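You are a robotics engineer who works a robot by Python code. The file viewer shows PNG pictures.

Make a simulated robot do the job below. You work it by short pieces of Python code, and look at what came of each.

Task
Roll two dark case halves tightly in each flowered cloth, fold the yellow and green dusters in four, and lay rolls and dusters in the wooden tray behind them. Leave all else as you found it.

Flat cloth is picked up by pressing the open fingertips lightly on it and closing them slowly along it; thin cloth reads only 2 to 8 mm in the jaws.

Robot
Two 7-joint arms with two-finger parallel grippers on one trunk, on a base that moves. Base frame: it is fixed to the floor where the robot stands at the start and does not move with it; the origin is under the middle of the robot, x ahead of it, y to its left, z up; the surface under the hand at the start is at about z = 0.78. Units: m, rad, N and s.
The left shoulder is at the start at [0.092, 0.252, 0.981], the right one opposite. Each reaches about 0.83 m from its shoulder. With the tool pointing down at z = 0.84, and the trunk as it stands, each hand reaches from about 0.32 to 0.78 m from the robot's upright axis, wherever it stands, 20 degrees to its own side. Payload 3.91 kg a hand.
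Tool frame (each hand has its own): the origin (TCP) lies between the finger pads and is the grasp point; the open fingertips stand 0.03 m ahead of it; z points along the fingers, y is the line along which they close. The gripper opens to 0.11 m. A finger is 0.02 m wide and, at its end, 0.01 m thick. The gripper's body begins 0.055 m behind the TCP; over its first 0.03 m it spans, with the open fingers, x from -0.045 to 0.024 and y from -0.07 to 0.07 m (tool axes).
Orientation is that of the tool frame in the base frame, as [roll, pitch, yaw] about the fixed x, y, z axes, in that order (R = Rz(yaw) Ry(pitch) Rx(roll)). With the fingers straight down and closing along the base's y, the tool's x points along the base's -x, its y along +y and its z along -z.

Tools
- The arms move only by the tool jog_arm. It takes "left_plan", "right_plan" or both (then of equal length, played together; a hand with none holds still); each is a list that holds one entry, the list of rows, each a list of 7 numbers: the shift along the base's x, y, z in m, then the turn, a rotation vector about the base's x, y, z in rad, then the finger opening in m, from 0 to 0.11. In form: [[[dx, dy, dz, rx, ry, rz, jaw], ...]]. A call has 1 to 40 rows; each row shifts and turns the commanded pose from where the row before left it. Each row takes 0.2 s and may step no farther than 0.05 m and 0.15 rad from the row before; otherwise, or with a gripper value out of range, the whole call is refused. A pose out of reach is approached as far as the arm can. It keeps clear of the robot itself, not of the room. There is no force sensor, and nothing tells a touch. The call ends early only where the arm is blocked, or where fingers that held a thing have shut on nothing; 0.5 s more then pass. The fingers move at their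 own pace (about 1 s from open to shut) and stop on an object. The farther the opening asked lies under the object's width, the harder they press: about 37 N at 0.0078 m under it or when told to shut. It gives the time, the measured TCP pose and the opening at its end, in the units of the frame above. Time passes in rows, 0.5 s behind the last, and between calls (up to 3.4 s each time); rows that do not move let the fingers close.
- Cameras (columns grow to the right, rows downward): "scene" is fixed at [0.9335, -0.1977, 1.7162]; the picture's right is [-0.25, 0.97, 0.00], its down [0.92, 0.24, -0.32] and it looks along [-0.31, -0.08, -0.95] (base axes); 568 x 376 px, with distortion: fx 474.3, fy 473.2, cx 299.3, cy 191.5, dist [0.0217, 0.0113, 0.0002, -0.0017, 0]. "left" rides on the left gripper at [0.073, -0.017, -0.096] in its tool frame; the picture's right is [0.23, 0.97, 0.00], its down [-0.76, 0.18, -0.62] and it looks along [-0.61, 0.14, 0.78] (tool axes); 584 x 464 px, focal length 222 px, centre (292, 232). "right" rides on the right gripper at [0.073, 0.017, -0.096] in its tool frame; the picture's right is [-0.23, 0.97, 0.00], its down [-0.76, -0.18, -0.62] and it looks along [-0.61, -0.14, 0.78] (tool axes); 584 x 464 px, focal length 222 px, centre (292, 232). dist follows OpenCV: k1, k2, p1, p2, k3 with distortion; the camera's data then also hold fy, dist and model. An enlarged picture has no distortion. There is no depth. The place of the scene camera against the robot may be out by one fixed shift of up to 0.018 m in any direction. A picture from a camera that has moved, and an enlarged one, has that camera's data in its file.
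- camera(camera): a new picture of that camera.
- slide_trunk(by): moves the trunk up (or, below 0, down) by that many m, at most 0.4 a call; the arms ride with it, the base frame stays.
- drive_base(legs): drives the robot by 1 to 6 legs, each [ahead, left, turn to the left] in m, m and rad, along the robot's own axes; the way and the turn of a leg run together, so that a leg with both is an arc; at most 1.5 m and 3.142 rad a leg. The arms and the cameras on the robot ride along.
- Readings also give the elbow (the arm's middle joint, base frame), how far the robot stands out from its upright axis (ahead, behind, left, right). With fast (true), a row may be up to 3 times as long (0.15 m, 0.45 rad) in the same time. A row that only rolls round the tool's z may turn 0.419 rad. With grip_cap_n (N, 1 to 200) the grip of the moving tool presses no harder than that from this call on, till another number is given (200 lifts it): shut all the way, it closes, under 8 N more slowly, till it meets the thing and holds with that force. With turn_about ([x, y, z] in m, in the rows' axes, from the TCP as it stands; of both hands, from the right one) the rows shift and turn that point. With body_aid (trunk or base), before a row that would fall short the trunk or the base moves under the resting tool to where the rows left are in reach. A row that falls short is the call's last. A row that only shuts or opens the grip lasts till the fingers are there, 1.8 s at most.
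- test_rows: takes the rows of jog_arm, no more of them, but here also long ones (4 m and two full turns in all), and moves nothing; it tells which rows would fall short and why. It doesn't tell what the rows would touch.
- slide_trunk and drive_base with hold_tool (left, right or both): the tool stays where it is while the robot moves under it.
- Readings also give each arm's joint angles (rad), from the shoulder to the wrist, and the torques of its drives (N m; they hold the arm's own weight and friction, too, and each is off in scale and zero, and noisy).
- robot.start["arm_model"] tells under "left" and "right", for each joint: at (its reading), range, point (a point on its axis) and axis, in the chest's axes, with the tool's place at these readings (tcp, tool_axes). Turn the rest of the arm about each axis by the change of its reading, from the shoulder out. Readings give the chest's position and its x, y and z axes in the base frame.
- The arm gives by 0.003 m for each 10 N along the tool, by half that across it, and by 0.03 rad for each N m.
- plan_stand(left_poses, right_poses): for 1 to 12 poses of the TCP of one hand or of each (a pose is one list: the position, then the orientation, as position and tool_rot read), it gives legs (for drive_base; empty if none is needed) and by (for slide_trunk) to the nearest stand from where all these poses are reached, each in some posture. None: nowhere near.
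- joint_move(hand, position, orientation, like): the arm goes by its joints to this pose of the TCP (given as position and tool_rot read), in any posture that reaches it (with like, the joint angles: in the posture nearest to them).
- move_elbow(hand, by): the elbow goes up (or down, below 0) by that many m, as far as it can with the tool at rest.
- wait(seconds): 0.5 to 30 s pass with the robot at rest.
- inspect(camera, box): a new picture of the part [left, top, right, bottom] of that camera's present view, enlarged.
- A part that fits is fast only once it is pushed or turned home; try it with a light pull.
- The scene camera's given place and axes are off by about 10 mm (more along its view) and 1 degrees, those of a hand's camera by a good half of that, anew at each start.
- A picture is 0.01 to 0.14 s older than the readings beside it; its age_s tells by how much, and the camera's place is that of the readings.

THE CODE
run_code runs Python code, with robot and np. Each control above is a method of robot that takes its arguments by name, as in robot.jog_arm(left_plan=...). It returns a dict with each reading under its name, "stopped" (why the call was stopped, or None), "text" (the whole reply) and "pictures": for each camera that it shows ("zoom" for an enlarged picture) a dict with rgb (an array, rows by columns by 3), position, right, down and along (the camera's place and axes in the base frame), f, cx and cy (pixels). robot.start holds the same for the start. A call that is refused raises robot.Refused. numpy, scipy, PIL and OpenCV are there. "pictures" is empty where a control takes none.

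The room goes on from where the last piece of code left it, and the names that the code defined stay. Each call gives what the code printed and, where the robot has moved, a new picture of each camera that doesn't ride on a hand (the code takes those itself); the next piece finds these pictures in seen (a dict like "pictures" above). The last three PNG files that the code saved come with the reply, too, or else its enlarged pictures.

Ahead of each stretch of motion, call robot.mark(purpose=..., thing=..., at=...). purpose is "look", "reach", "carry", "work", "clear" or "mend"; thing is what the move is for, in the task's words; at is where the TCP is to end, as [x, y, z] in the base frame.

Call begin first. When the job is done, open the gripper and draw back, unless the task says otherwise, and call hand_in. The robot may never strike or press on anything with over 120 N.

Request:
begin()

```text
The code runs in /workdir/runs/start0.
time: 0.0
left_position: [0.4537, 0.1023, 0.9314]
left_tool_rot: [3.141, 0.005, -3.138]
left_gripper_width: 0.11
left_joint angles: [2.517, 0.541, -1.494, 1.925, -1.246, 1.693, -1.724]
left_joint torques: [14.51, 0.04, 9.72, -0.86, -0.03, -0.11, 0.22]
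left_elbow: [0.378, 0.398, 1.0741]
right_position: [0.411, -0.3672, 0.9909]
right_tool_rot: [3.136, -0.005, -3.139]
right_gripper_width: 0.11
right_joint angles: [0.473, 2.121, 0.496, 2.007, 2.19, -1.583, 0.623]
right_joint torques: [8.85, 9.3, 7.81, -3.43, 0.12, 0.02, 0.0]
right_elbow: [0.1489, -0.528, 1.1601]
trunk travel left (down, up): [-0.24, 0.274]
robot x, y, heading: [0.0003, 0.0026, 0.001]
stands out: [0.5, 0.32, 0.46, 0.61]
chest position: [0.0756, 0.0001, 0.9935]
chest axes: [[0.8013, 0.0, -0.5983], [0.0, 1.0, 0.0], [0.5983, 0.0, 0.8013]]
at 0 s; pictures: scene
```

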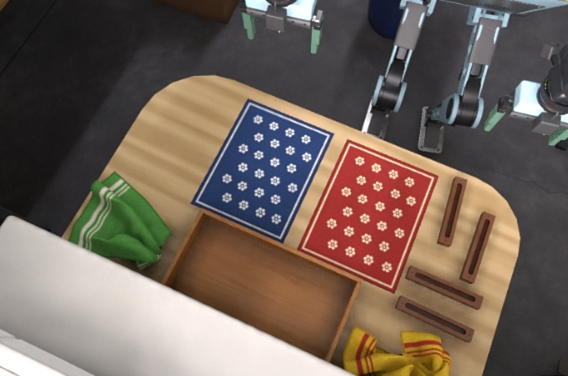

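```python
from PIL import Image
import pprint
s=robot.start
pprint.pprint({k:v for k,v in s.items() if k not in ('pictures',)})
p=s['pictures']['scene']
print({k:v for k,v in p.items() if k!='rgb'})
Image.fromarray(p['rgb']).resize((568*3,376*3),Image.LANCZOS).save('s0.png')
for c in ('left','right'):
    r=robot.camera(camera=c)
    q=r['pictures'][c]
    print({k:v for k,v in q.items() if k!='rgb'})
    Image.fromarray(q['rgb']).resize((584*2,464*2),Image.LANCZOS).save(c+'0.png')
```

```text
{'arm_model': {'left': {'at': [2.51746,
                               0.54123,
                               -1.4947,
                               1.92545,
                               -1.24686,
                               1.69384,
                               -1.72404],
                        'axis': [[0.0, -1.0, 0.0],
                                 [-0.8114, 0.0, 0.5844],
                                 [-0.5009, -0.5152, -0.6955],
                                 [0.832, -0.0651, -0.551],
                                 [-0.0498, 0.9803, -0.1911],
                                 [0.7887, 0.156, 0.5947],
                                 [-0.6021, -0.0002, 0.7985]],
                        'point': [[0.02, 0.182, 0.0],
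                                  [0.02, 0.252, 0.0],
                                  [0.07, 0.3034, 0.0694],
                                  [0.1939, 0.3978, 0.2453],
                                  [0.2153, 0.3071, 0.2884],
                                  [0.2257, 0.1023, 0.3283],
                                  [0.2589, 0.1023, 0.2844]],
                        'range': [[-1.15192, 2.96706],
                                  [-0.40143, 2.56563],
                                  [-2.56563, 2.56563],
                                  [0.03491, 2.51327],
                                  [-2.86234, 2.86234],
                                  [-2.00713, 2.00713],
                                  [-3.00197, 3.00197]],
                        'slides': [False,
                                   False,
                                   False,
                                   False,
                                   False,
                                   False,
                                   False],
                        'tcp': [0.3401, 0.1023, 0.1766],
                        'tool_axes': [[-0.7984, -0.0035, -0.6021],
                                      [-0.0028, 1.0, -0.002],
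                                      [0.6021, 0.0002, -0.7985]]},
               'right': {'at': [0.47316,
                                2.12058,
                                0.49585,
                                2.0073,
                                2.18969,
                                -1.58266,
                                0.62343],
                         'axis': [[0.0, -1.0, 0.0],
                                  [-0.8901, 0.0, -0.4557],
                                  [-0.2381, -0.8526, 0.4651],
                                  [-0.7653, 0.4596, 0.4507],
                                  [0.6426, 0.5858, 0.4939],
                                  [0.4741, -0.8104, 0.3442],
                                  [0.5941, 0.006, -0.8043]],
                         'point': [[0.02, -0.182, 0.0],
                                   [0.02, -0.252, 0.0],
                                   [-0.0038, -0.3371, 0.0464],
                                   [-0.0413, -0.5283, 0.1776],
                                   [0.023, -0.4907, 0.2485],
                                   [0.1572, -0.3684, 0.3517],
                                   [0.1899, -0.3681, 0.3074]],
                         'range': [[-1.15192, 2.96706],
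                                   [-0.40143, 2.56563],
                                   [-2.56563, 2.56563],
                                   [0.03491, 2.51327],
                                   [-2.86234, 2.86234],
                                   [-2.00713, 2.00713],
                                   [-3.00197, 3.00197]],
                         'slides': [False,
                                    False,
                                    False,
                                    False,
                                    False,
                                    False,
                                    False],
                         'tcp': [0.2701, -0.3672, 0.1989],
                         'tool_axes': [[-0.8043, -0.0025, -0.5942],
                                       [-0.0056, 1.0, 0.0033],
                                       [0.5941, 0.006, -0.8043]]}},
 'chest axes': [[0.8013, 0.0, -0.5983], [0.0, 1.0, 0.0], [0.5983, 0.0, 0.8013]],
 'chest position': [0.0756, 0.0001, 0.9935],
 'left_elbow': [0.378, 0.398, 1.0741],
 'left_gripper_width': 0.11,
 'left_joint angles': [2.517, 0.541, -1.494, 1.925, -1.246, 1.693, -1.724],
 'left_joint torques': [14.51, 0.04, 9.72, -0.86, -0.03, -0.11, 0.22],
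 'left_position': [0.4537, 0.1023, 0.9314],
 'left_tool_rot': [3.141, 0.005, -3.138],
 'right_elbow': [0.1489, -0.528, 1.1601],
 'right_gripper_width': 0.11,
 'right_joint angles': [0.473, 2.121, 0.496, 2.007, 2.19, -1.583, 0.623],
 'right_joint torques': [8.85, 9.3, 7.81, -3.43, 0.12, 0.02, 0.0],
 'right_position': [0.411, -0.3672, 0.9909],
 'right_tool_rot': [3.136, -0.005, -3.139],
 'robot x, y, heading': [0.0003, 0.0026, 0.001],
 'stands out': [0.5, 0.32, 0.46, 0.61],
 'stopped': None,
 'text': 'time: 0.0\n'
         'left_position: [0.4537, 0.1023, 0.9314]\n'
         'left_tool_rot: [3.141, 0.005, -3.138]\n'
         'left_gripper_width: 0.11\n'
         'left_joint angles: [2.517, 0.541, -1.494, 1.925, -1.246, 1.693, '
         '-1.724]\n'
         'left_joint torques: [14.51, 0.04, 9.72, -0.86, -0.03, -0.11, 0.22]\n'
         'left_elbow: [0.378, 0.398, 1.0741]\n'
         'right_position: [0.411, -0.3672, 0.9909]\n'
         'right_tool_rot: [3.136, -0.005, -3.139]\n'
         'right_gripper_width: 0.11\n'
         'right_joint angles: [0.473, 2.121, 0.496, 2.007, 2.19, -1.583, '
         '0.623]\n'
         'right_joint torques: [8.85, 9.3, 7.81, -3.43, 0.12, 0.02, 0.0]\n'
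         'right_elbow: [0.1489, -0.528, 1.1601]\n'
         'trunk travel left (down, up): [-0.24, 0.274]\n'
         'robot x, y, heading: [0.0003, 0.0026, 0.001]\n'
         'stands out: [0.5, 0.32, 0.46, 0.61]\n'
         'chest position: [0.0756, 0.0001, 0.9935]\n'
         'chest axes: [[0.8013, 0.0, -0.5983], [0.0, 1.0, 0.0], [0.5983, 0.0, '
         '0.8013]]',
 'time': 0.0,
 'trunk travel left (down, up)': [-0.24, 0.274]}
{'position': array([ 0.9335, -0.1977,  1.7162]), 'right': array([-0.2508,  0.968 ,  0.    ]), 'down': array([ 0.9171,  0.2376, -0.3203]), 'along': array([-0.31  , -0.0803, -0.9473]), 'f': 474.3, 'cx': 299.3, 'cy': 191.5, 'fy': 473.2, 'dist': array([ 0.0217,  0.0113,  0.0002, -0.0017,  0.    ]), 'model': 'radial', 'age_s': 0.04}
{'position': array([0.3808, 0.0855, 1.0268]), 'right': array([-2.319e-01,  9.728e-01, -8.000e-04]), 'down': array([0.7575, 0.1811, 0.6271]), 'along': array([ 0.6102,  0.1447, -0.779 ]), 'f': 221.6, 'cx': 292.0, 'cy': 232.0, 'age_s': 0.035}
{'position': array([ 0.3382, -0.3506,  1.0879]), 'right': array([0.2237, 0.9746, 0.0051]), 'down': array([ 0.7651, -0.1788,  0.6185]), 'along': array([ 0.6037, -0.1345, -0.7858]), 'f': 221.6, 'cx': 292.0, 'cy': 232.0, 'age_s': 0.035}
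at 0 s; pictures: s0.png, left0.png, right0.png
```

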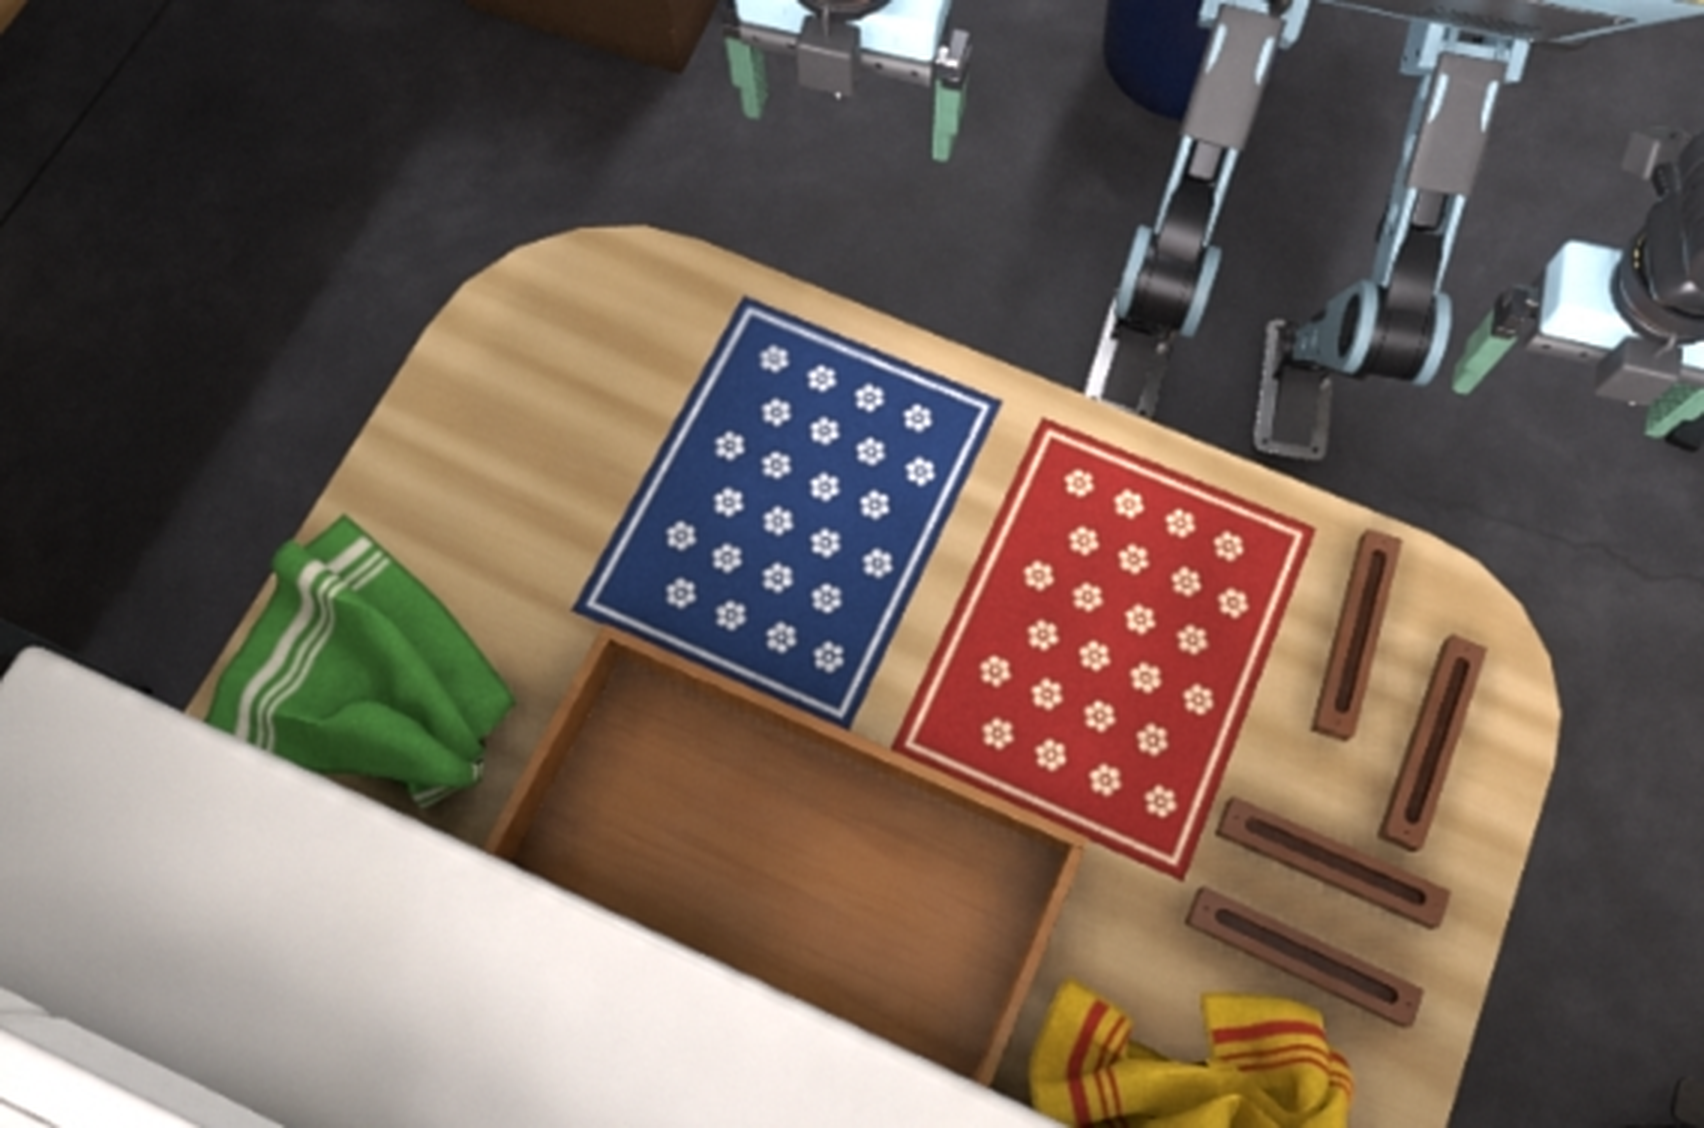

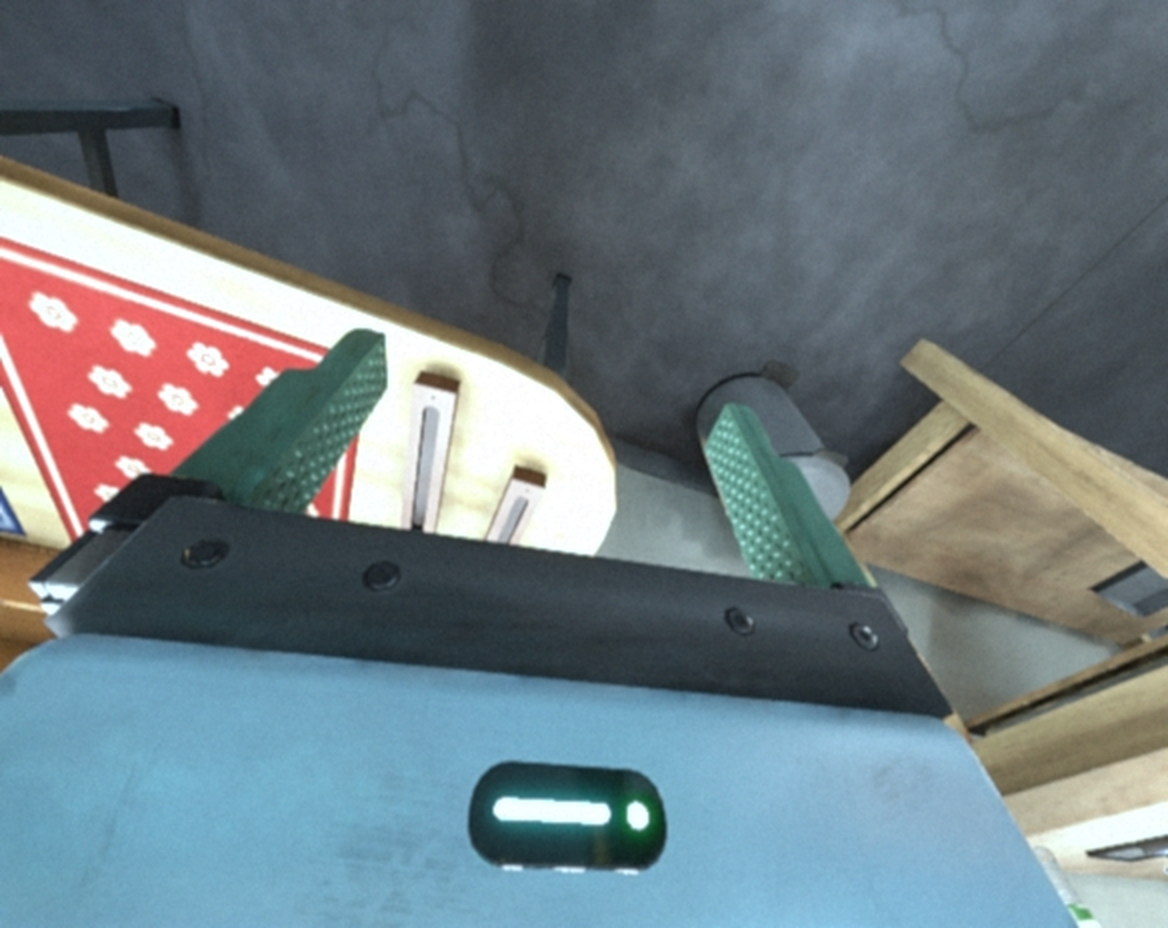

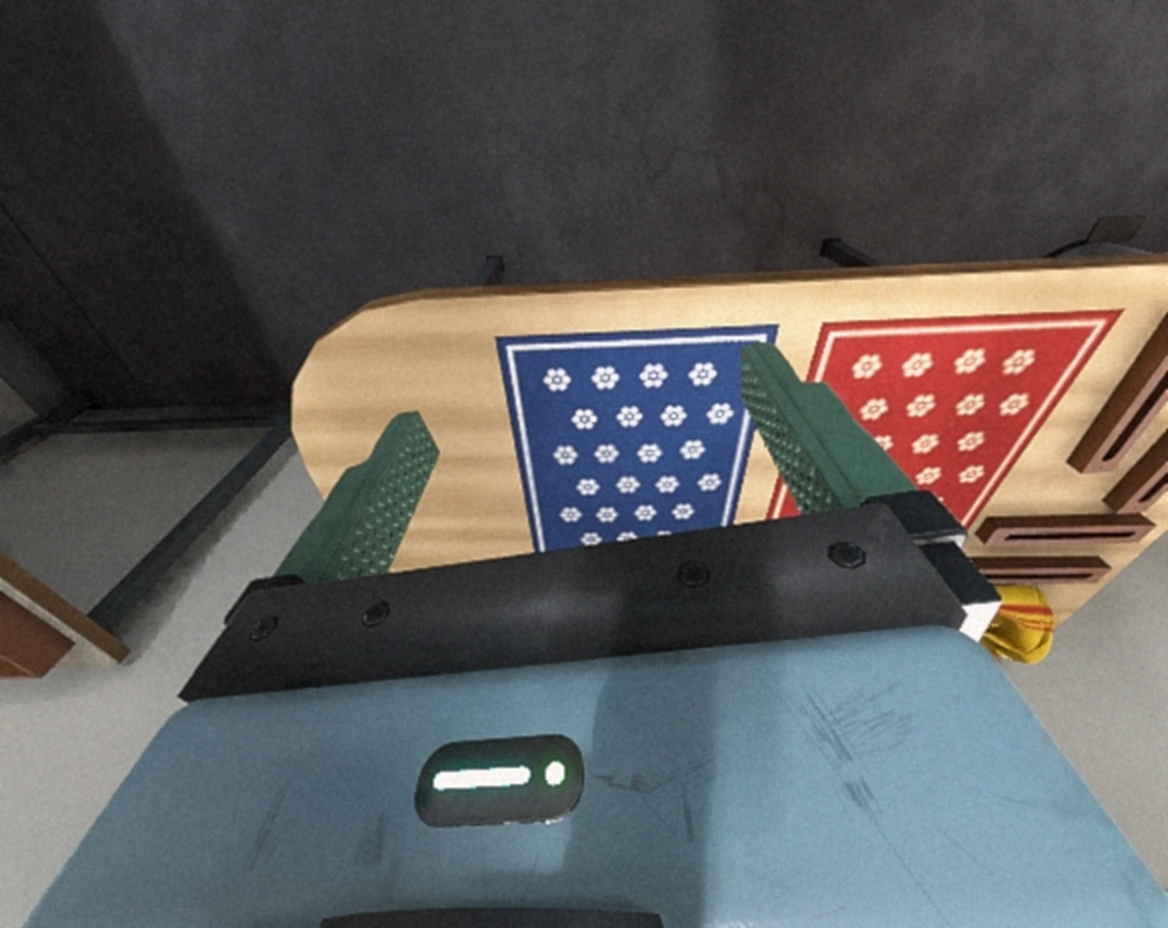

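```python
import cv2
from scipy.spatial.transform import Rotation as Rot
def ray(p,u,v):
    f=p['f']; fy=p.get('fy',f)
    if p.get('dist') is not None:
        K=np.array([[f,0,p['cx']],[0,fy,p['cy']],[0,0,1.]])
        xy=cv2.undistortPoints(np.array([[[u,v]]],float),K,np.array(p['dist'],float))[0,0]
    else: xy=np.array([(u-p['cx'])/f,(v-p['cy'])/fy])
    d=np.array(p['right'])*xy[0]+np.array(p['down'])*xy[1]+np.array(p['along'])
    return np.array(p['position'],float),d/np.linalg.norm(d)
def hit(p,u,v,z):
    o,d=ray(p,u,v); return o+d*(z-o[2])/d[2]
def proj(p,P):
    P=np.asarray(P,float); Q=P-np.array(p['position'])
    x=Q@np.array(p['right']); y=Q@np.array(p['down']); z=Q@np.array(p['along'])
    x=x/z;y=y/z
    if p.get('dist') is not None:
        k1,k2,p1,p2,k3=p['dist']; r2=x*x+y*y; c=1+k1*r2+k2*r2**2+k3*r2**3
        x,y=x*c+2*p1*x*y+p2*(r2+2*x*x), y*c+p1*(r2+2*y*y)+2*p2*x*y
    return np.stack([p['f']*x+p['cx'],p.get('fy',p['f'])*y+p['cy']],-1)
def tri(obs):
    A=np.zeros((3,3));b=np.zeros(3);R=[]
    for p,u,v in obs:
        o,d=ray(p,u,v); M=np.eye(3)-np.outer(d,d); A+=M;b+=M@o;R.append((o,M))
    X=np.linalg.solve(A,b)
    return X,[round(float(np.linalg.norm(M@(X-o))),4) for o,M in R]
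def topmap(p,z,x0=0.25,x1=1.05,y0=-0.85,y1=0.45,res=0.001,grid=0.05,name=None):
    # picture up = +x, left = +y
    xs=np.arange(x1,x0,-res); ys=np.arange(y1,y0,-res)
    X,Y=np.meshgrid(xs,ys,indexing='ij')
    uv=proj(p,np.stack([X,Y,np.full_like(X,z)],-1)).astype(np.float32)
    im=cv2.remap(np.ascontiguousarray(p['rgb']),uv[...,0],uv[...,1],cv2.INTER_CUBIC)
    if grid:
        ov=im.copy()
        for x in np.arange(np.ceil(x0/grid)*grid,x1,grid):
            r=int(round((x1-x)/res)); cv2.line(ov,(0,r),(im.shape[1],r),(0,255,255),1)
        for y in np.arange(np.ceil(y0/grid)*grid,y1,grid):
            c=int(round((y1-y)/res)); cv2.line(ov,(c,0),(c,im.shape[0]),(0,255,255),1)
        im=cv2.addWeighted(im,0.7,ov,0.3,0)
        for x in np.arange(np.ceil(x0/grid)*grid,x1,grid):
            r=int(round((x1-x)/res)); cv2.putText(im,'%.2f'%x,(2,r-2),0,0.4,(255,255,255),1)
        for y in np.arange(np.ceil(y0/grid)*grid,y1,grid):
            c=int(round((y1-y)/res)); cv2.putText(im,'%.2f'%y,(c+1,12),0,0.36,(255,255,255),1)
    if name: Image.fromarray(im).save(name)
    return im
S0=robot.start['pictures']['scene']
L0=robot.camera(camera='left')['pictures']['left']; R0=robot.camera(camera='right')['pictures']['right']
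topmap(S0,0.78,name='top0.png')
# triangulate cloth corners
for n,a,b in [('blue near right',(745/3,296/3),(497/2,338/2)),('blue near left',(1001/3,401/3),(778/2,325/2)),('red near right',(1043/3,419/3),(822/2,324/2)),('red near left',(1314/3,528/3),(1124/2,310/2))]:
    print(n,tri([(S0,a[0]-.33,a[1]-.33),(R0,b[0]-.25,b[1]-.25)]),hit(S0,*a,0.78),hit(R0,*b,0.78))
z=robot.inspect(camera='scene',box=[370,160,530,376]); Z=z['pictures']['zoom']; print(Z['rgb'].shape,{k:v for k,v in Z.items() if k!='rgb'})
Image.fromarray(Z['rgb']).save('z1.png')
z=robot.inspect(camera='scene',box=[40,150,220,300]); Z2=z['pictures']['zoom']
Image.fromarray(Z2['rgb']).save('z2.png')
```

```text
blue near right (array([ 0.44577249, -0.43953377,  0.78451766]), [0.002, 0.002]) [ 0.44369047 -0.4418093   0.78      ] [ 0.44767604 -0.43855288  0.78      ]
blue near left (array([ 0.4812579 , -0.24050826,  0.78280309]), [0.0018, 0.0018]) [ 0.47965488 -0.23808326  0.78      ] [ 0.48361079 -0.24093169  0.78      ]
red near right (array([ 0.48769722, -0.20884499,  0.7817025 ]), [0.0028, 0.0028]) [ 0.48600295 -0.20548556  0.78      ] [ 0.48992409 -0.21045655  0.78      ]
red near left (array([ 0.52358519, -0.00663388,  0.78351444]), [0.0028, 0.0028]) [ 0.52043437 -0.00296158  0.78      ] [ 0.52718413 -0.0053637   0.78      ]
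(377, 568, 3) {'position': array([ 0.9335, -0.1977,  1.7162]), 'right': array([-0.2508,  0.968 ,  0.    ]), 'down': array([ 0.9171,  0.2376, -0.3203]), 'along': array([-0.31  , -0.0803, -0.9473]), 'f': 827.6, 'cx': 51.5, 'cy': 55.0, 'age_s': 0.04}
at 0 s; pictures: top0.png, z1.png, z2.png
```

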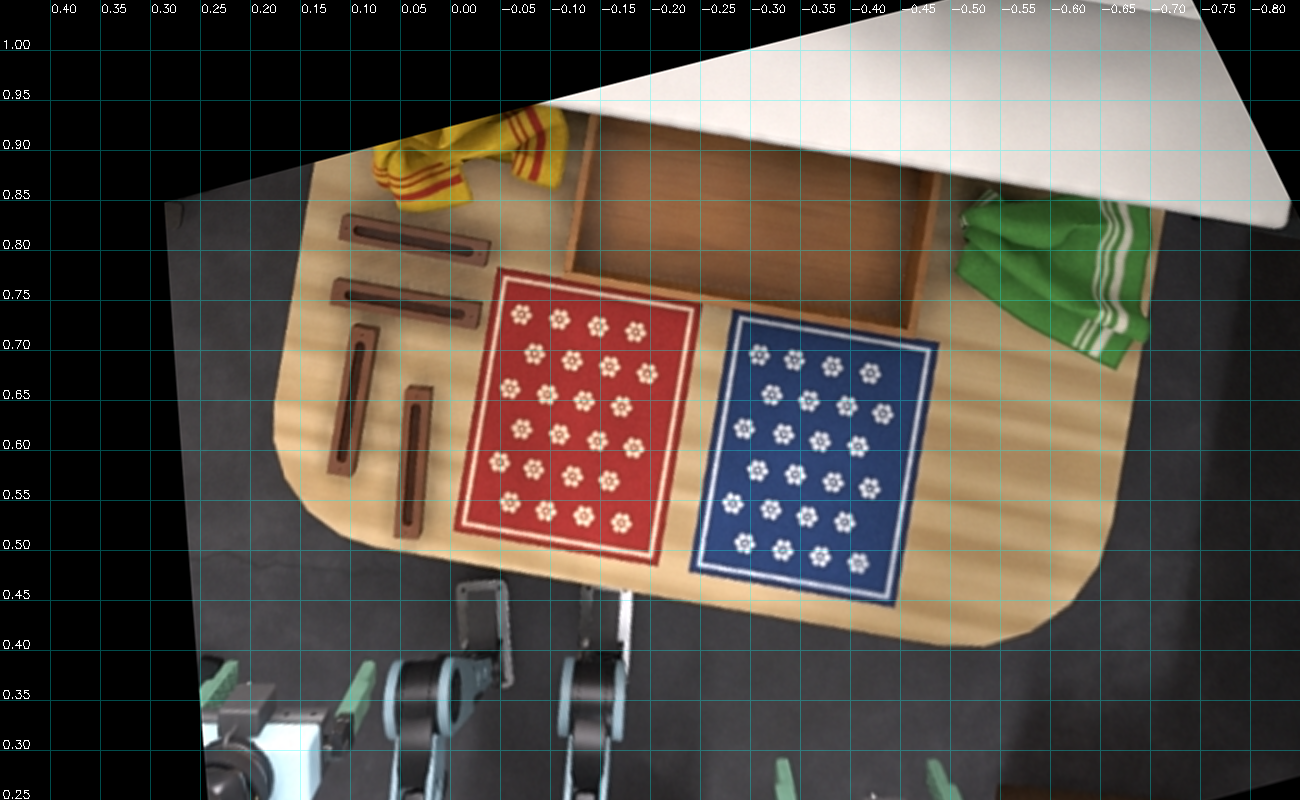

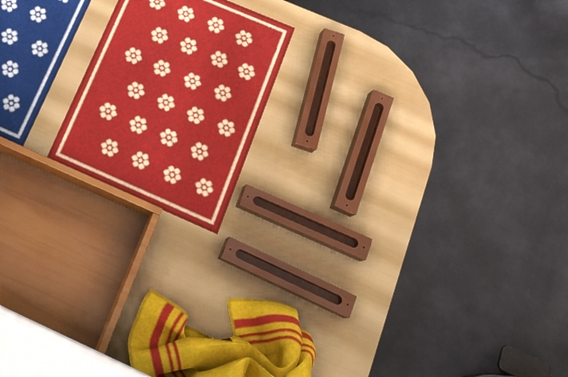

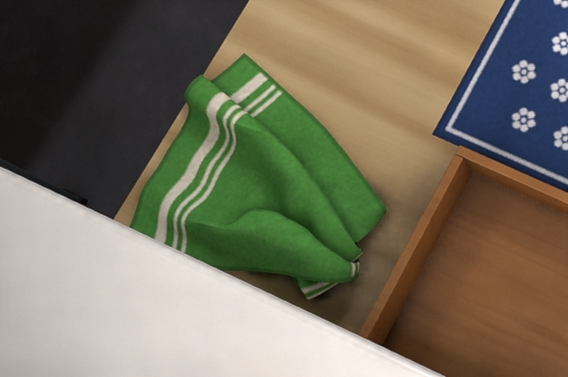

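```python
def zoom(cam,box,name=None,scale=2):
    Z=robot.inspect(camera=cam,box=[float(b) for b in box])['pictures']['zoom']
    if name:
        im=Image.fromarray(Z['rgb']); im.resize((int(im.width*scale),int(im.height*scale)),Image.LANCZOS).save(name)
    return Z
Za=zoom('scene',[410,170,530,290],'a.png',2.5)
Zb=zoom('scene',[385,260,505,345],'b.png',2.5)
Zc=zoom('right',[470,130,584,330],'c.png',2)
for Z in (Za,Zb,Zc): print(Z['rgb'].shape,Z['f'],Z['cx'],Z['cy'])
```

```text
(377, 568, 3) 1486.8 -249.8 67.4
(377, 568, 3) 2102.1 -360.1 -303.3
(464, 584, 3) 514.2 -93.4 236.6
at 0 s; pictures: a.png, b.png, c.png
```

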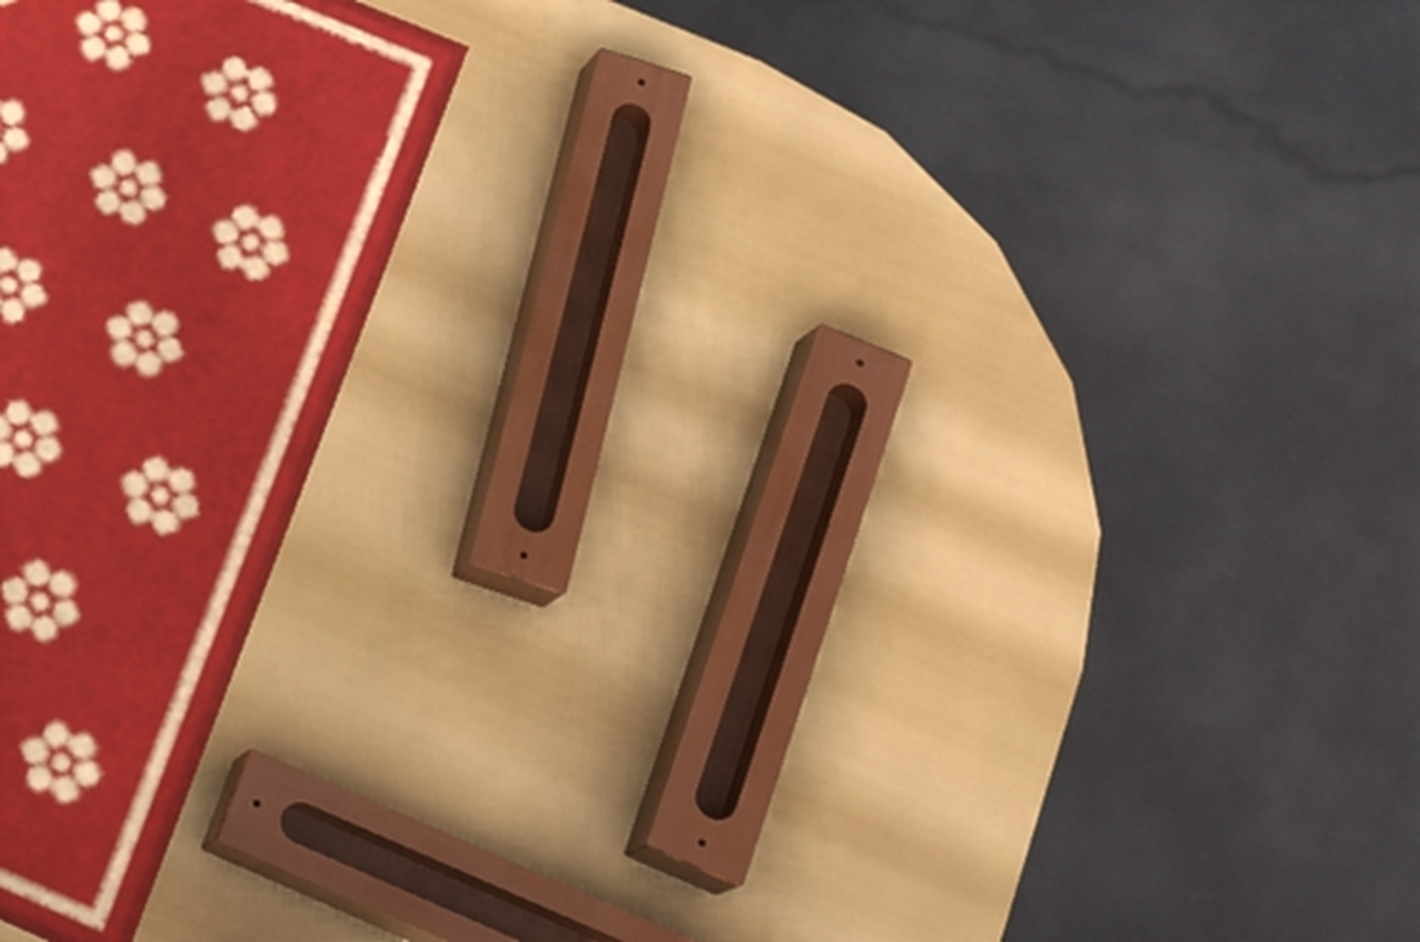

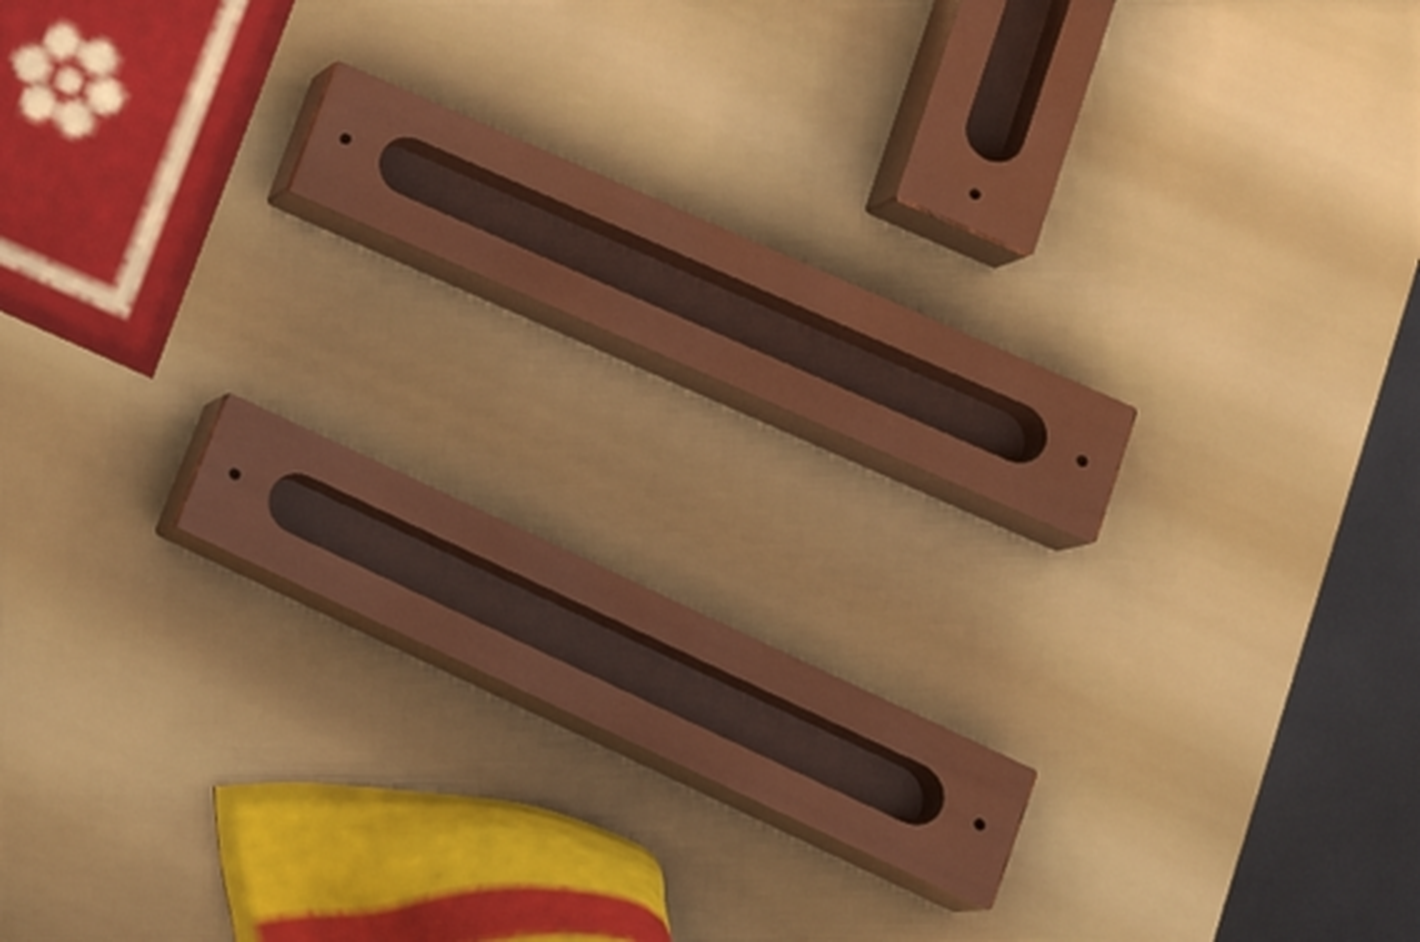

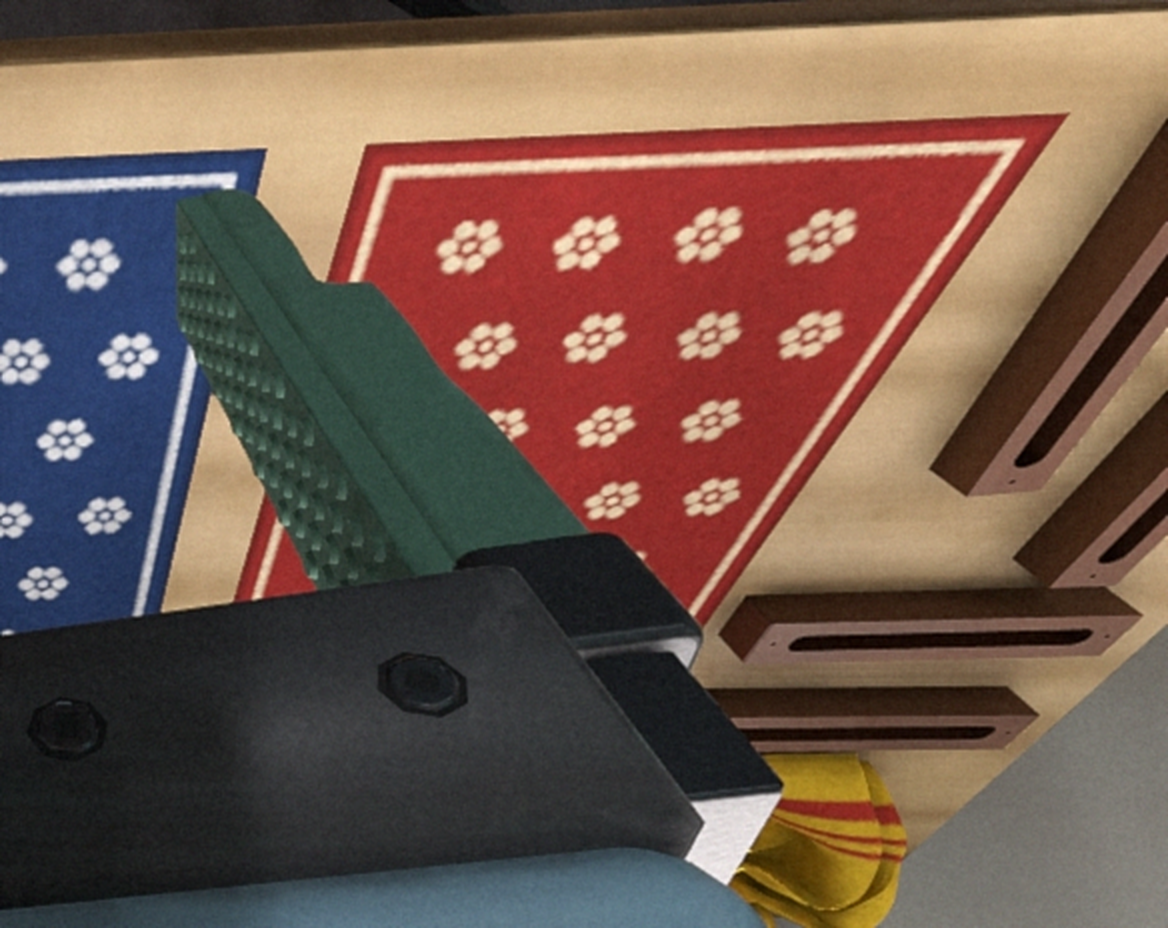

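```python
np.set_printoptions(precision=4,suppress=True)
ZT=0.781
def px(u,v,s): return ((u+.5)/s-.5,(v+.5)/s-.5)
def height(p,bot,top,s,z=ZT):
    B=hit(p,*px(*bot,s),z); o,d=ray(p,*px(*top,s))
    t=((B-o)[:2]@d[:2])/(d[:2]@d[:2]); return B,(o+t*d)[2]-z
print(height(Zc,(931,468),(968,495),2),height(Zc,(1014,559),(1053,588),2),height(Zc,(720,634),(744,661),2))
print(height(Zb,(1058,550),(1097,541),2.5),height(Zb,(957,911),(991,908),2.5),height(Za,(544,607),(566,591),2.5))
H=0.018
def top(p,pts,s,z): return np.array([hit(p,*px(*q,s),z) for q in pts])
halves={}
for n,p,pts,holes in [('A',Za,[(603,48),(692,76),(566,591),(473,564)],[(641,82),(523,555)]),('B',Za,[(821,324),(912,360),(742,883),(647,846)],[(860,363),(702,842)]),('C',Zb,[(339,62),(1137,410),(1097,541),(288,190)],[(345,138),(1082,461)]),('D',Zb,[(229,394),(1036,771),(991,908),(178,528)],[(234,474),(979,824)])]:
    T=top(p,pts,2.5,ZT+H); h=top(p,holes,2.5,ZT+H)
    d=h[1]-h[0]
    print(n,[round(np.linalg.norm(T[i]-T[i-1]),4) for i in range(4)],h.mean(0),np.degrees(np.arctan2(d[1],d[0])))
    halves[n]=h
Zd=zoom('scene',[180,80,460,300],'a.png',2.5)
Ze=zoom('scene',[140,190,380,376],'b.png',2.5)
Zf=zoom('scene',[0,200,200,376],'c.png',2.)
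```

```text
(array([0.6681, 0.0118, 0.781 ]), np.float64(0.016052519191249615)) (array([0.7292, 0.0657, 0.781 ]), np.float64(0.016809554751210043)) (array([ 0.7505, -0.0385,  0.781 ]), np.float64(0.015184569064396913))
(array([0.7739, 0.1113, 0.781 ]), np.float64(0.018725472199737858)) (array([0.8377, 0.1028, 0.781 ]), np.float64(0.01700481644427887)) (array([0.6669, 0.0414, 0.781 ]), np.float64(0.01877137228744996))
A [np.float64(0.1464), np.float64(0.0239), np.float64(0.1454), np.float64(0.0237)] [0.5934 0.0348 0.799 ] -4.428629197155426
B [np.float64(0.1459), np.float64(0.0241), np.float64(0.1453), np.float64(0.024)] [0.6546 0.0943 0.799 ] -9.503103990346952
C [np.float64(0.0247), np.float64(0.1451), np.float64(0.0239), np.float64(0.1459)] [0.7498 0.0415 0.799 ] 80.17942912718776
D [np.float64(0.0246), np.float64(0.1451), np.float64(0.0241), np.float64(0.145)] [0.8122 0.0331 0.799 ] 79.13532008500265
at 0 s; pictures: a.png, b.png, c.png
```

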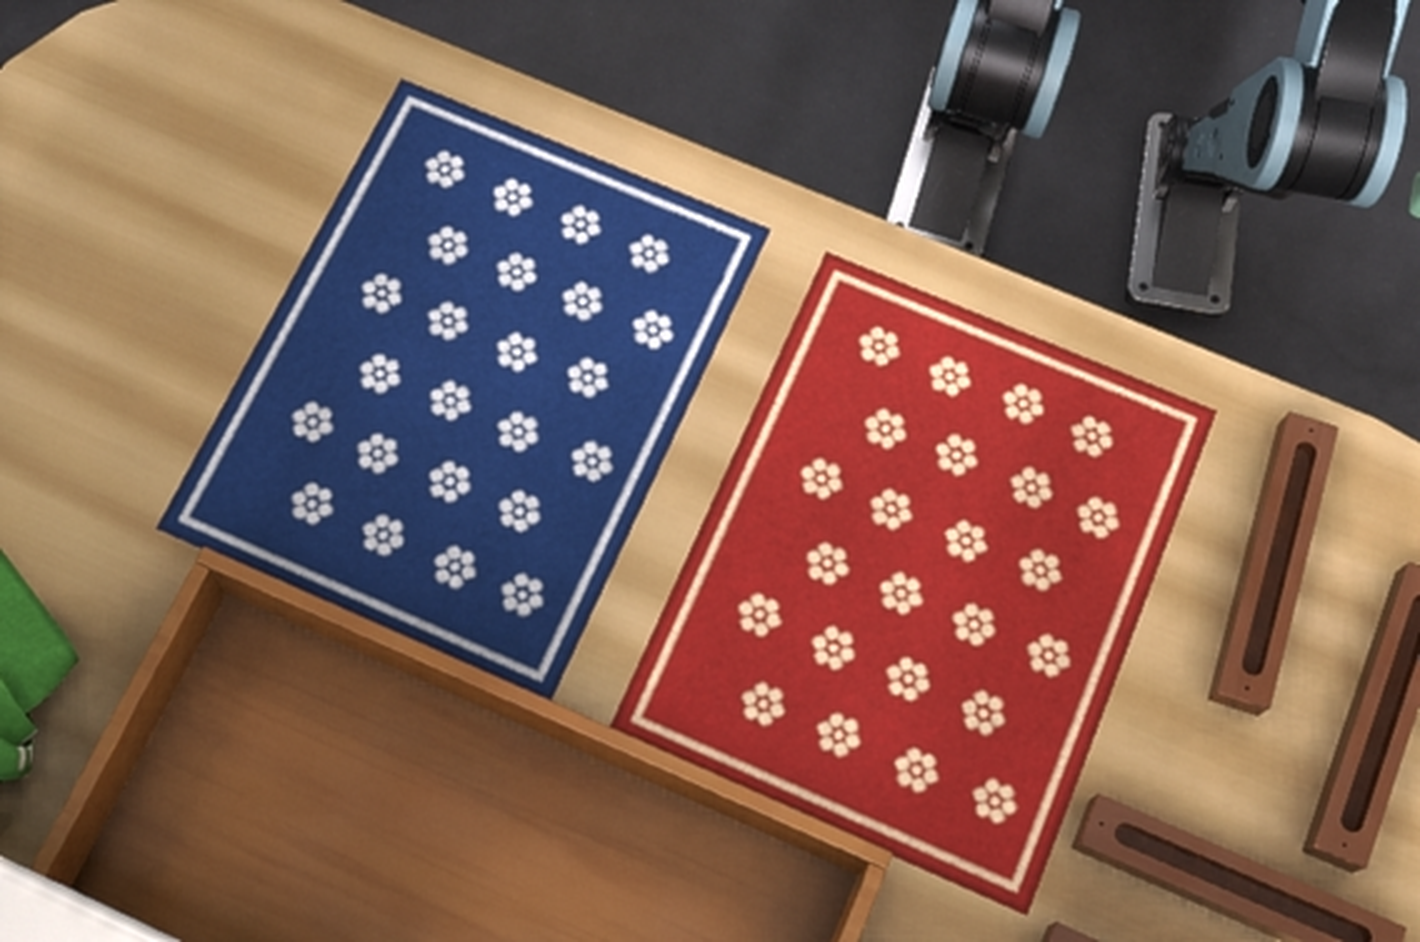

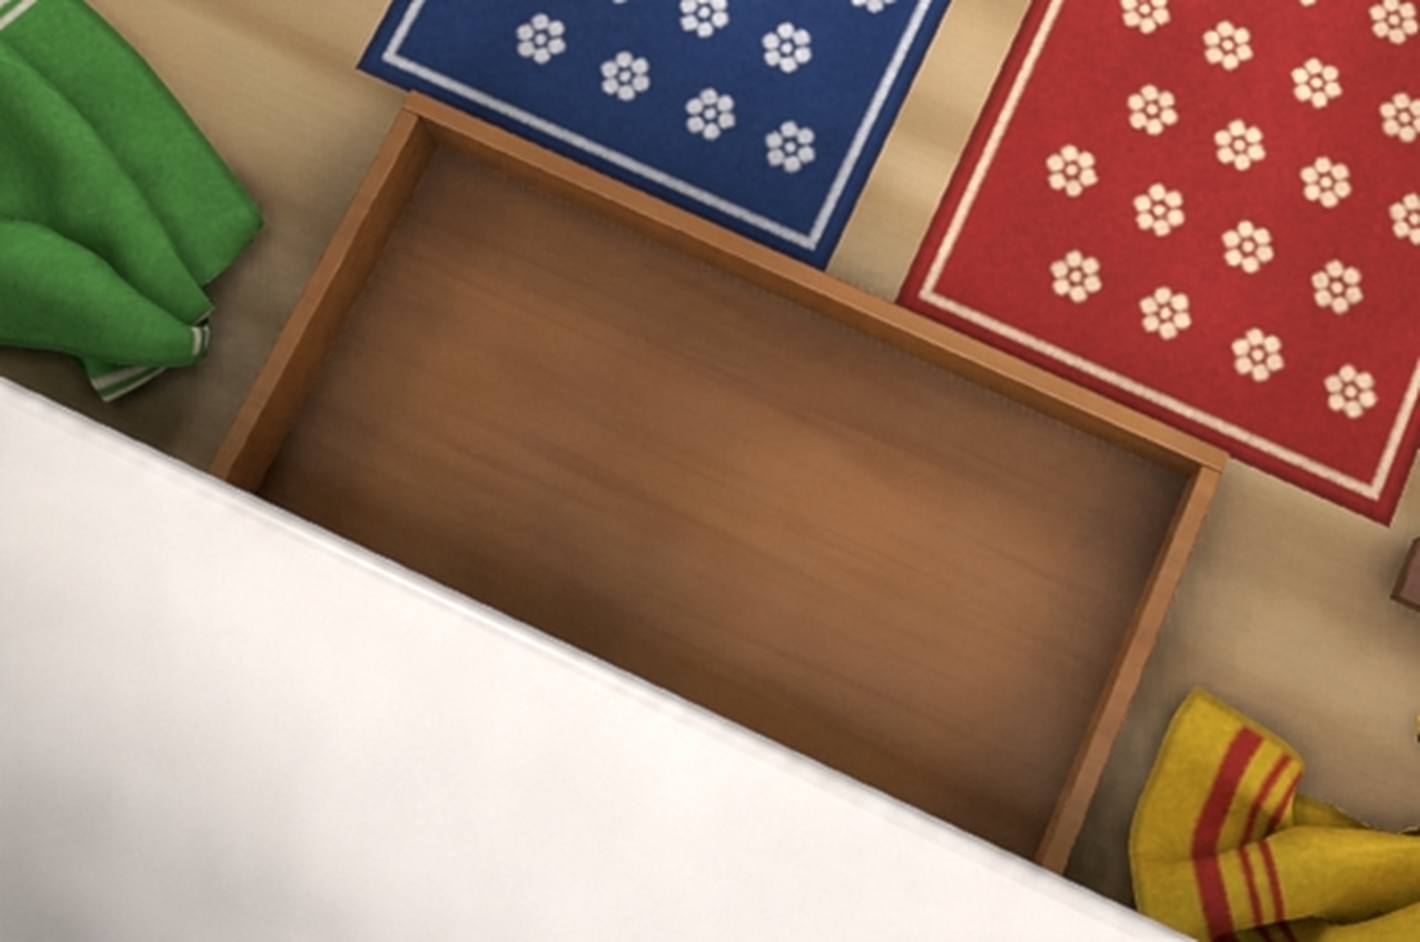

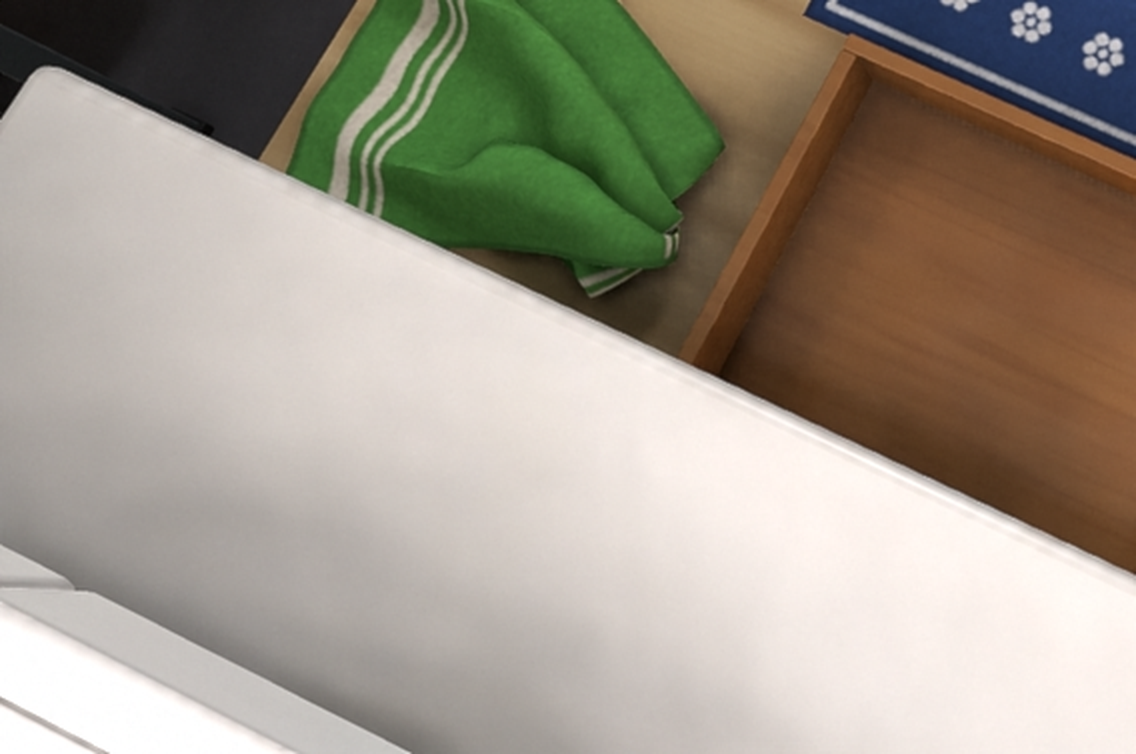

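```python
bl=top(Zd,[(402,79),(770,229),(157,527)],2.5,ZT+.001); rd=top(Zd,[(827,253),(1217,410),(1028,914)],2.5,ZT+.001)
for P in (bl,rd): print(P,np.linalg.norm(P[1]-P[0]),np.degrees(np.arctan2(*(P[1]-P[0])[[1,0]])))
print(np.degrees(np.arctan2(*(bl[2]-bl[0])[[1,0]])),np.linalg.norm(bl[2]-bl[0]),np.degrees(np.arctan2(*(rd[2]-rd[1])[[1,0]])),np.linalg.norm(rd[2]-rd[1]))
TH=np.radians(-9.7)
RT=Rot.from_euler('z',TH).as_matrix()
def W(u,v=None,z=None):
    a=np.array([u,v,z],float) if v is not None else np.asarray(u,float)
    return a@RT.T
def T(P): return np.asarray(P,float)@RT
print('blue',T(bl),'red',T(rd))
print('tray wall',height(Ze,(438,148),(420,114),2.5,ZT+.006))
print('tray',T(top(Ze,[(412,91),(1228,453),(1062,870),(211,470),(420,114),(1200,467)],2.5,ZT+.04)))
print('edge',T(np.array([hit(S0,u/3,v/3,ZT) for u,v in [(720,246),(1400,518),(420,335),(185,710),(1558,715),(1450,1120)]])))
for h in (0.9,1.1,1.3): print('sill',h,T(top(Zf,[(60,67),(1136,572),(92,590),(410,753)],2,h)))
print(T(S0['position']))
for n in halves: print(n,T(halves[n]))
def tmap(p,z=0.782,u0=0.42,u1=1.02,v0=-0.62,v1=0.36,res=0.0008,grid=0.05,name=None):
    us=np.arange(u1,u0,-res); vs=np.arange(v1,v0,-res)
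    U,V=np.meshgrid(us,vs,indexing='ij')
    PW=W(np.stack([U,V,np.full_like(U,z)],-1))
    uv=proj(p,PW).astype(np.float32)
    uv[((PW-p['position'])@p['along'])<=0.01]=-10
    im=cv2.remap(np.ascontiguousarray(p['rgb']),uv[...,0],uv[...,1],cv2.INTER_CUBIC)
    if grid:
        ov=im.copy(); gu=np.arange(np.ceil(u0/grid)*grid,u1,grid); gv=np.arange(np.ceil(v0/grid)*grid,v1,grid)
        for x in gu:
            r=int(round((u1-x)/res)); cv2.line(ov,(0,r),(im.shape[1],r),(0,255,255),1)
        for y in gv:
            c=int(round((v1-y)/res)); cv2.line(ov,(c,0),(c,im.shape[0]),(0,255,255),1)
        im=cv2.addWeighted(im,0.7,ov,0.3,0)
        for x in gu: cv2.putText(im,'%.2f'%x,(2,int(round((u1-x)/res))-2),0,0.45,(255,255,255),1)
        for y in gv: cv2.putText(im,'%.2f'%y,(int(round((v1-y)/res))+1,im.shape[0]-4),0,0.42,(255,255,255),1)
    if name: Image.fromarray(im).save(name)
    return im
tmap(S0,name='a.png');
```

```text
[[ 0.4443 -0.4428  0.782 ]
 [ 0.48   -0.2374  0.782 ]
 [ 0.7084 -0.4877  0.782 ]] 0.2084060297938801 80.12180461290588
[[ 0.4858 -0.2065  0.782 ]
 [ 0.5204 -0.0021  0.782 ]
 [ 0.7839 -0.0461  0.782 ]] 0.2072808251852118 80.39594026642742
-9.648732262557562 0.2679891530940066 -9.477930970341761 0.2671634180638569
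blue [[ 0.5125 -0.3616  0.782 ]
 [ 0.5131 -0.1532  0.782 ]
 [ 0.7805 -0.3613  0.782 ]] red [[ 0.5136 -0.1217  0.782 ]
 [ 0.5133  0.0856  0.782 ]
 [ 0.7805  0.0866  0.782 ]]
tray wall (array([ 0.7338, -0.4437,  0.787 ]), np.float64(0.045252210578560104))
tray [[ 0.7876 -0.3235  0.821 ]
 [ 0.7874  0.0175  0.821 ]
 [ 0.9462  0.0184  0.821 ]
 [ 0.9472 -0.3225  0.821 ]
 [ 0.7946 -0.3163  0.821 ]
 [ 0.7964  0.01    0.821 ]]
edge [[ 0.4818 -0.3962  0.781 ]
 [ 0.4821  0.1371  0.781 ]
 [ 0.6394 -0.5624  0.781 ]
 [ 0.9472 -0.5613  0.781 ]
 [ 0.5745  0.2764  0.781 ]
 [ 0.848   0.2852  0.781 ]]
sill 0.9 [[ 0.9497 -0.5916  0.9   ]
 [ 0.948  -0.0967  0.9   ]
 [ 1.1182 -0.4589  0.9   ]
 [ 1.1181 -0.3166  0.9   ]]
sill 1.1 [[ 0.9506 -0.4559  1.1   ]
 [ 0.9493 -0.0822  1.1   ]
 [ 1.0778 -0.3557  1.1   ]
 [ 1.0778 -0.2482  1.1   ]]
sill 1.3 [[ 0.9515 -0.3201  1.3   ]
 [ 0.9507 -0.0677  1.3   ]
 [ 1.0375 -0.2524  1.3   ]
 [ 1.0374 -0.1798  1.3   ]]
[ 0.9535 -0.0376  1.7162]
A [[0.5124 0.1281 0.799 ]
 [0.6458 0.1404 0.799 ]]
B [[0.5626 0.203  0.799 ]
 [0.6962 0.2035 0.799 ]]
C [[0.7319 0.1005 0.799 ]
 [0.7322 0.2341 0.799 ]]
D [[0.7937 0.1027 0.799 ]
 [0.7964 0.2362 0.799 ]]
at 0 s; pictures: a.png
```

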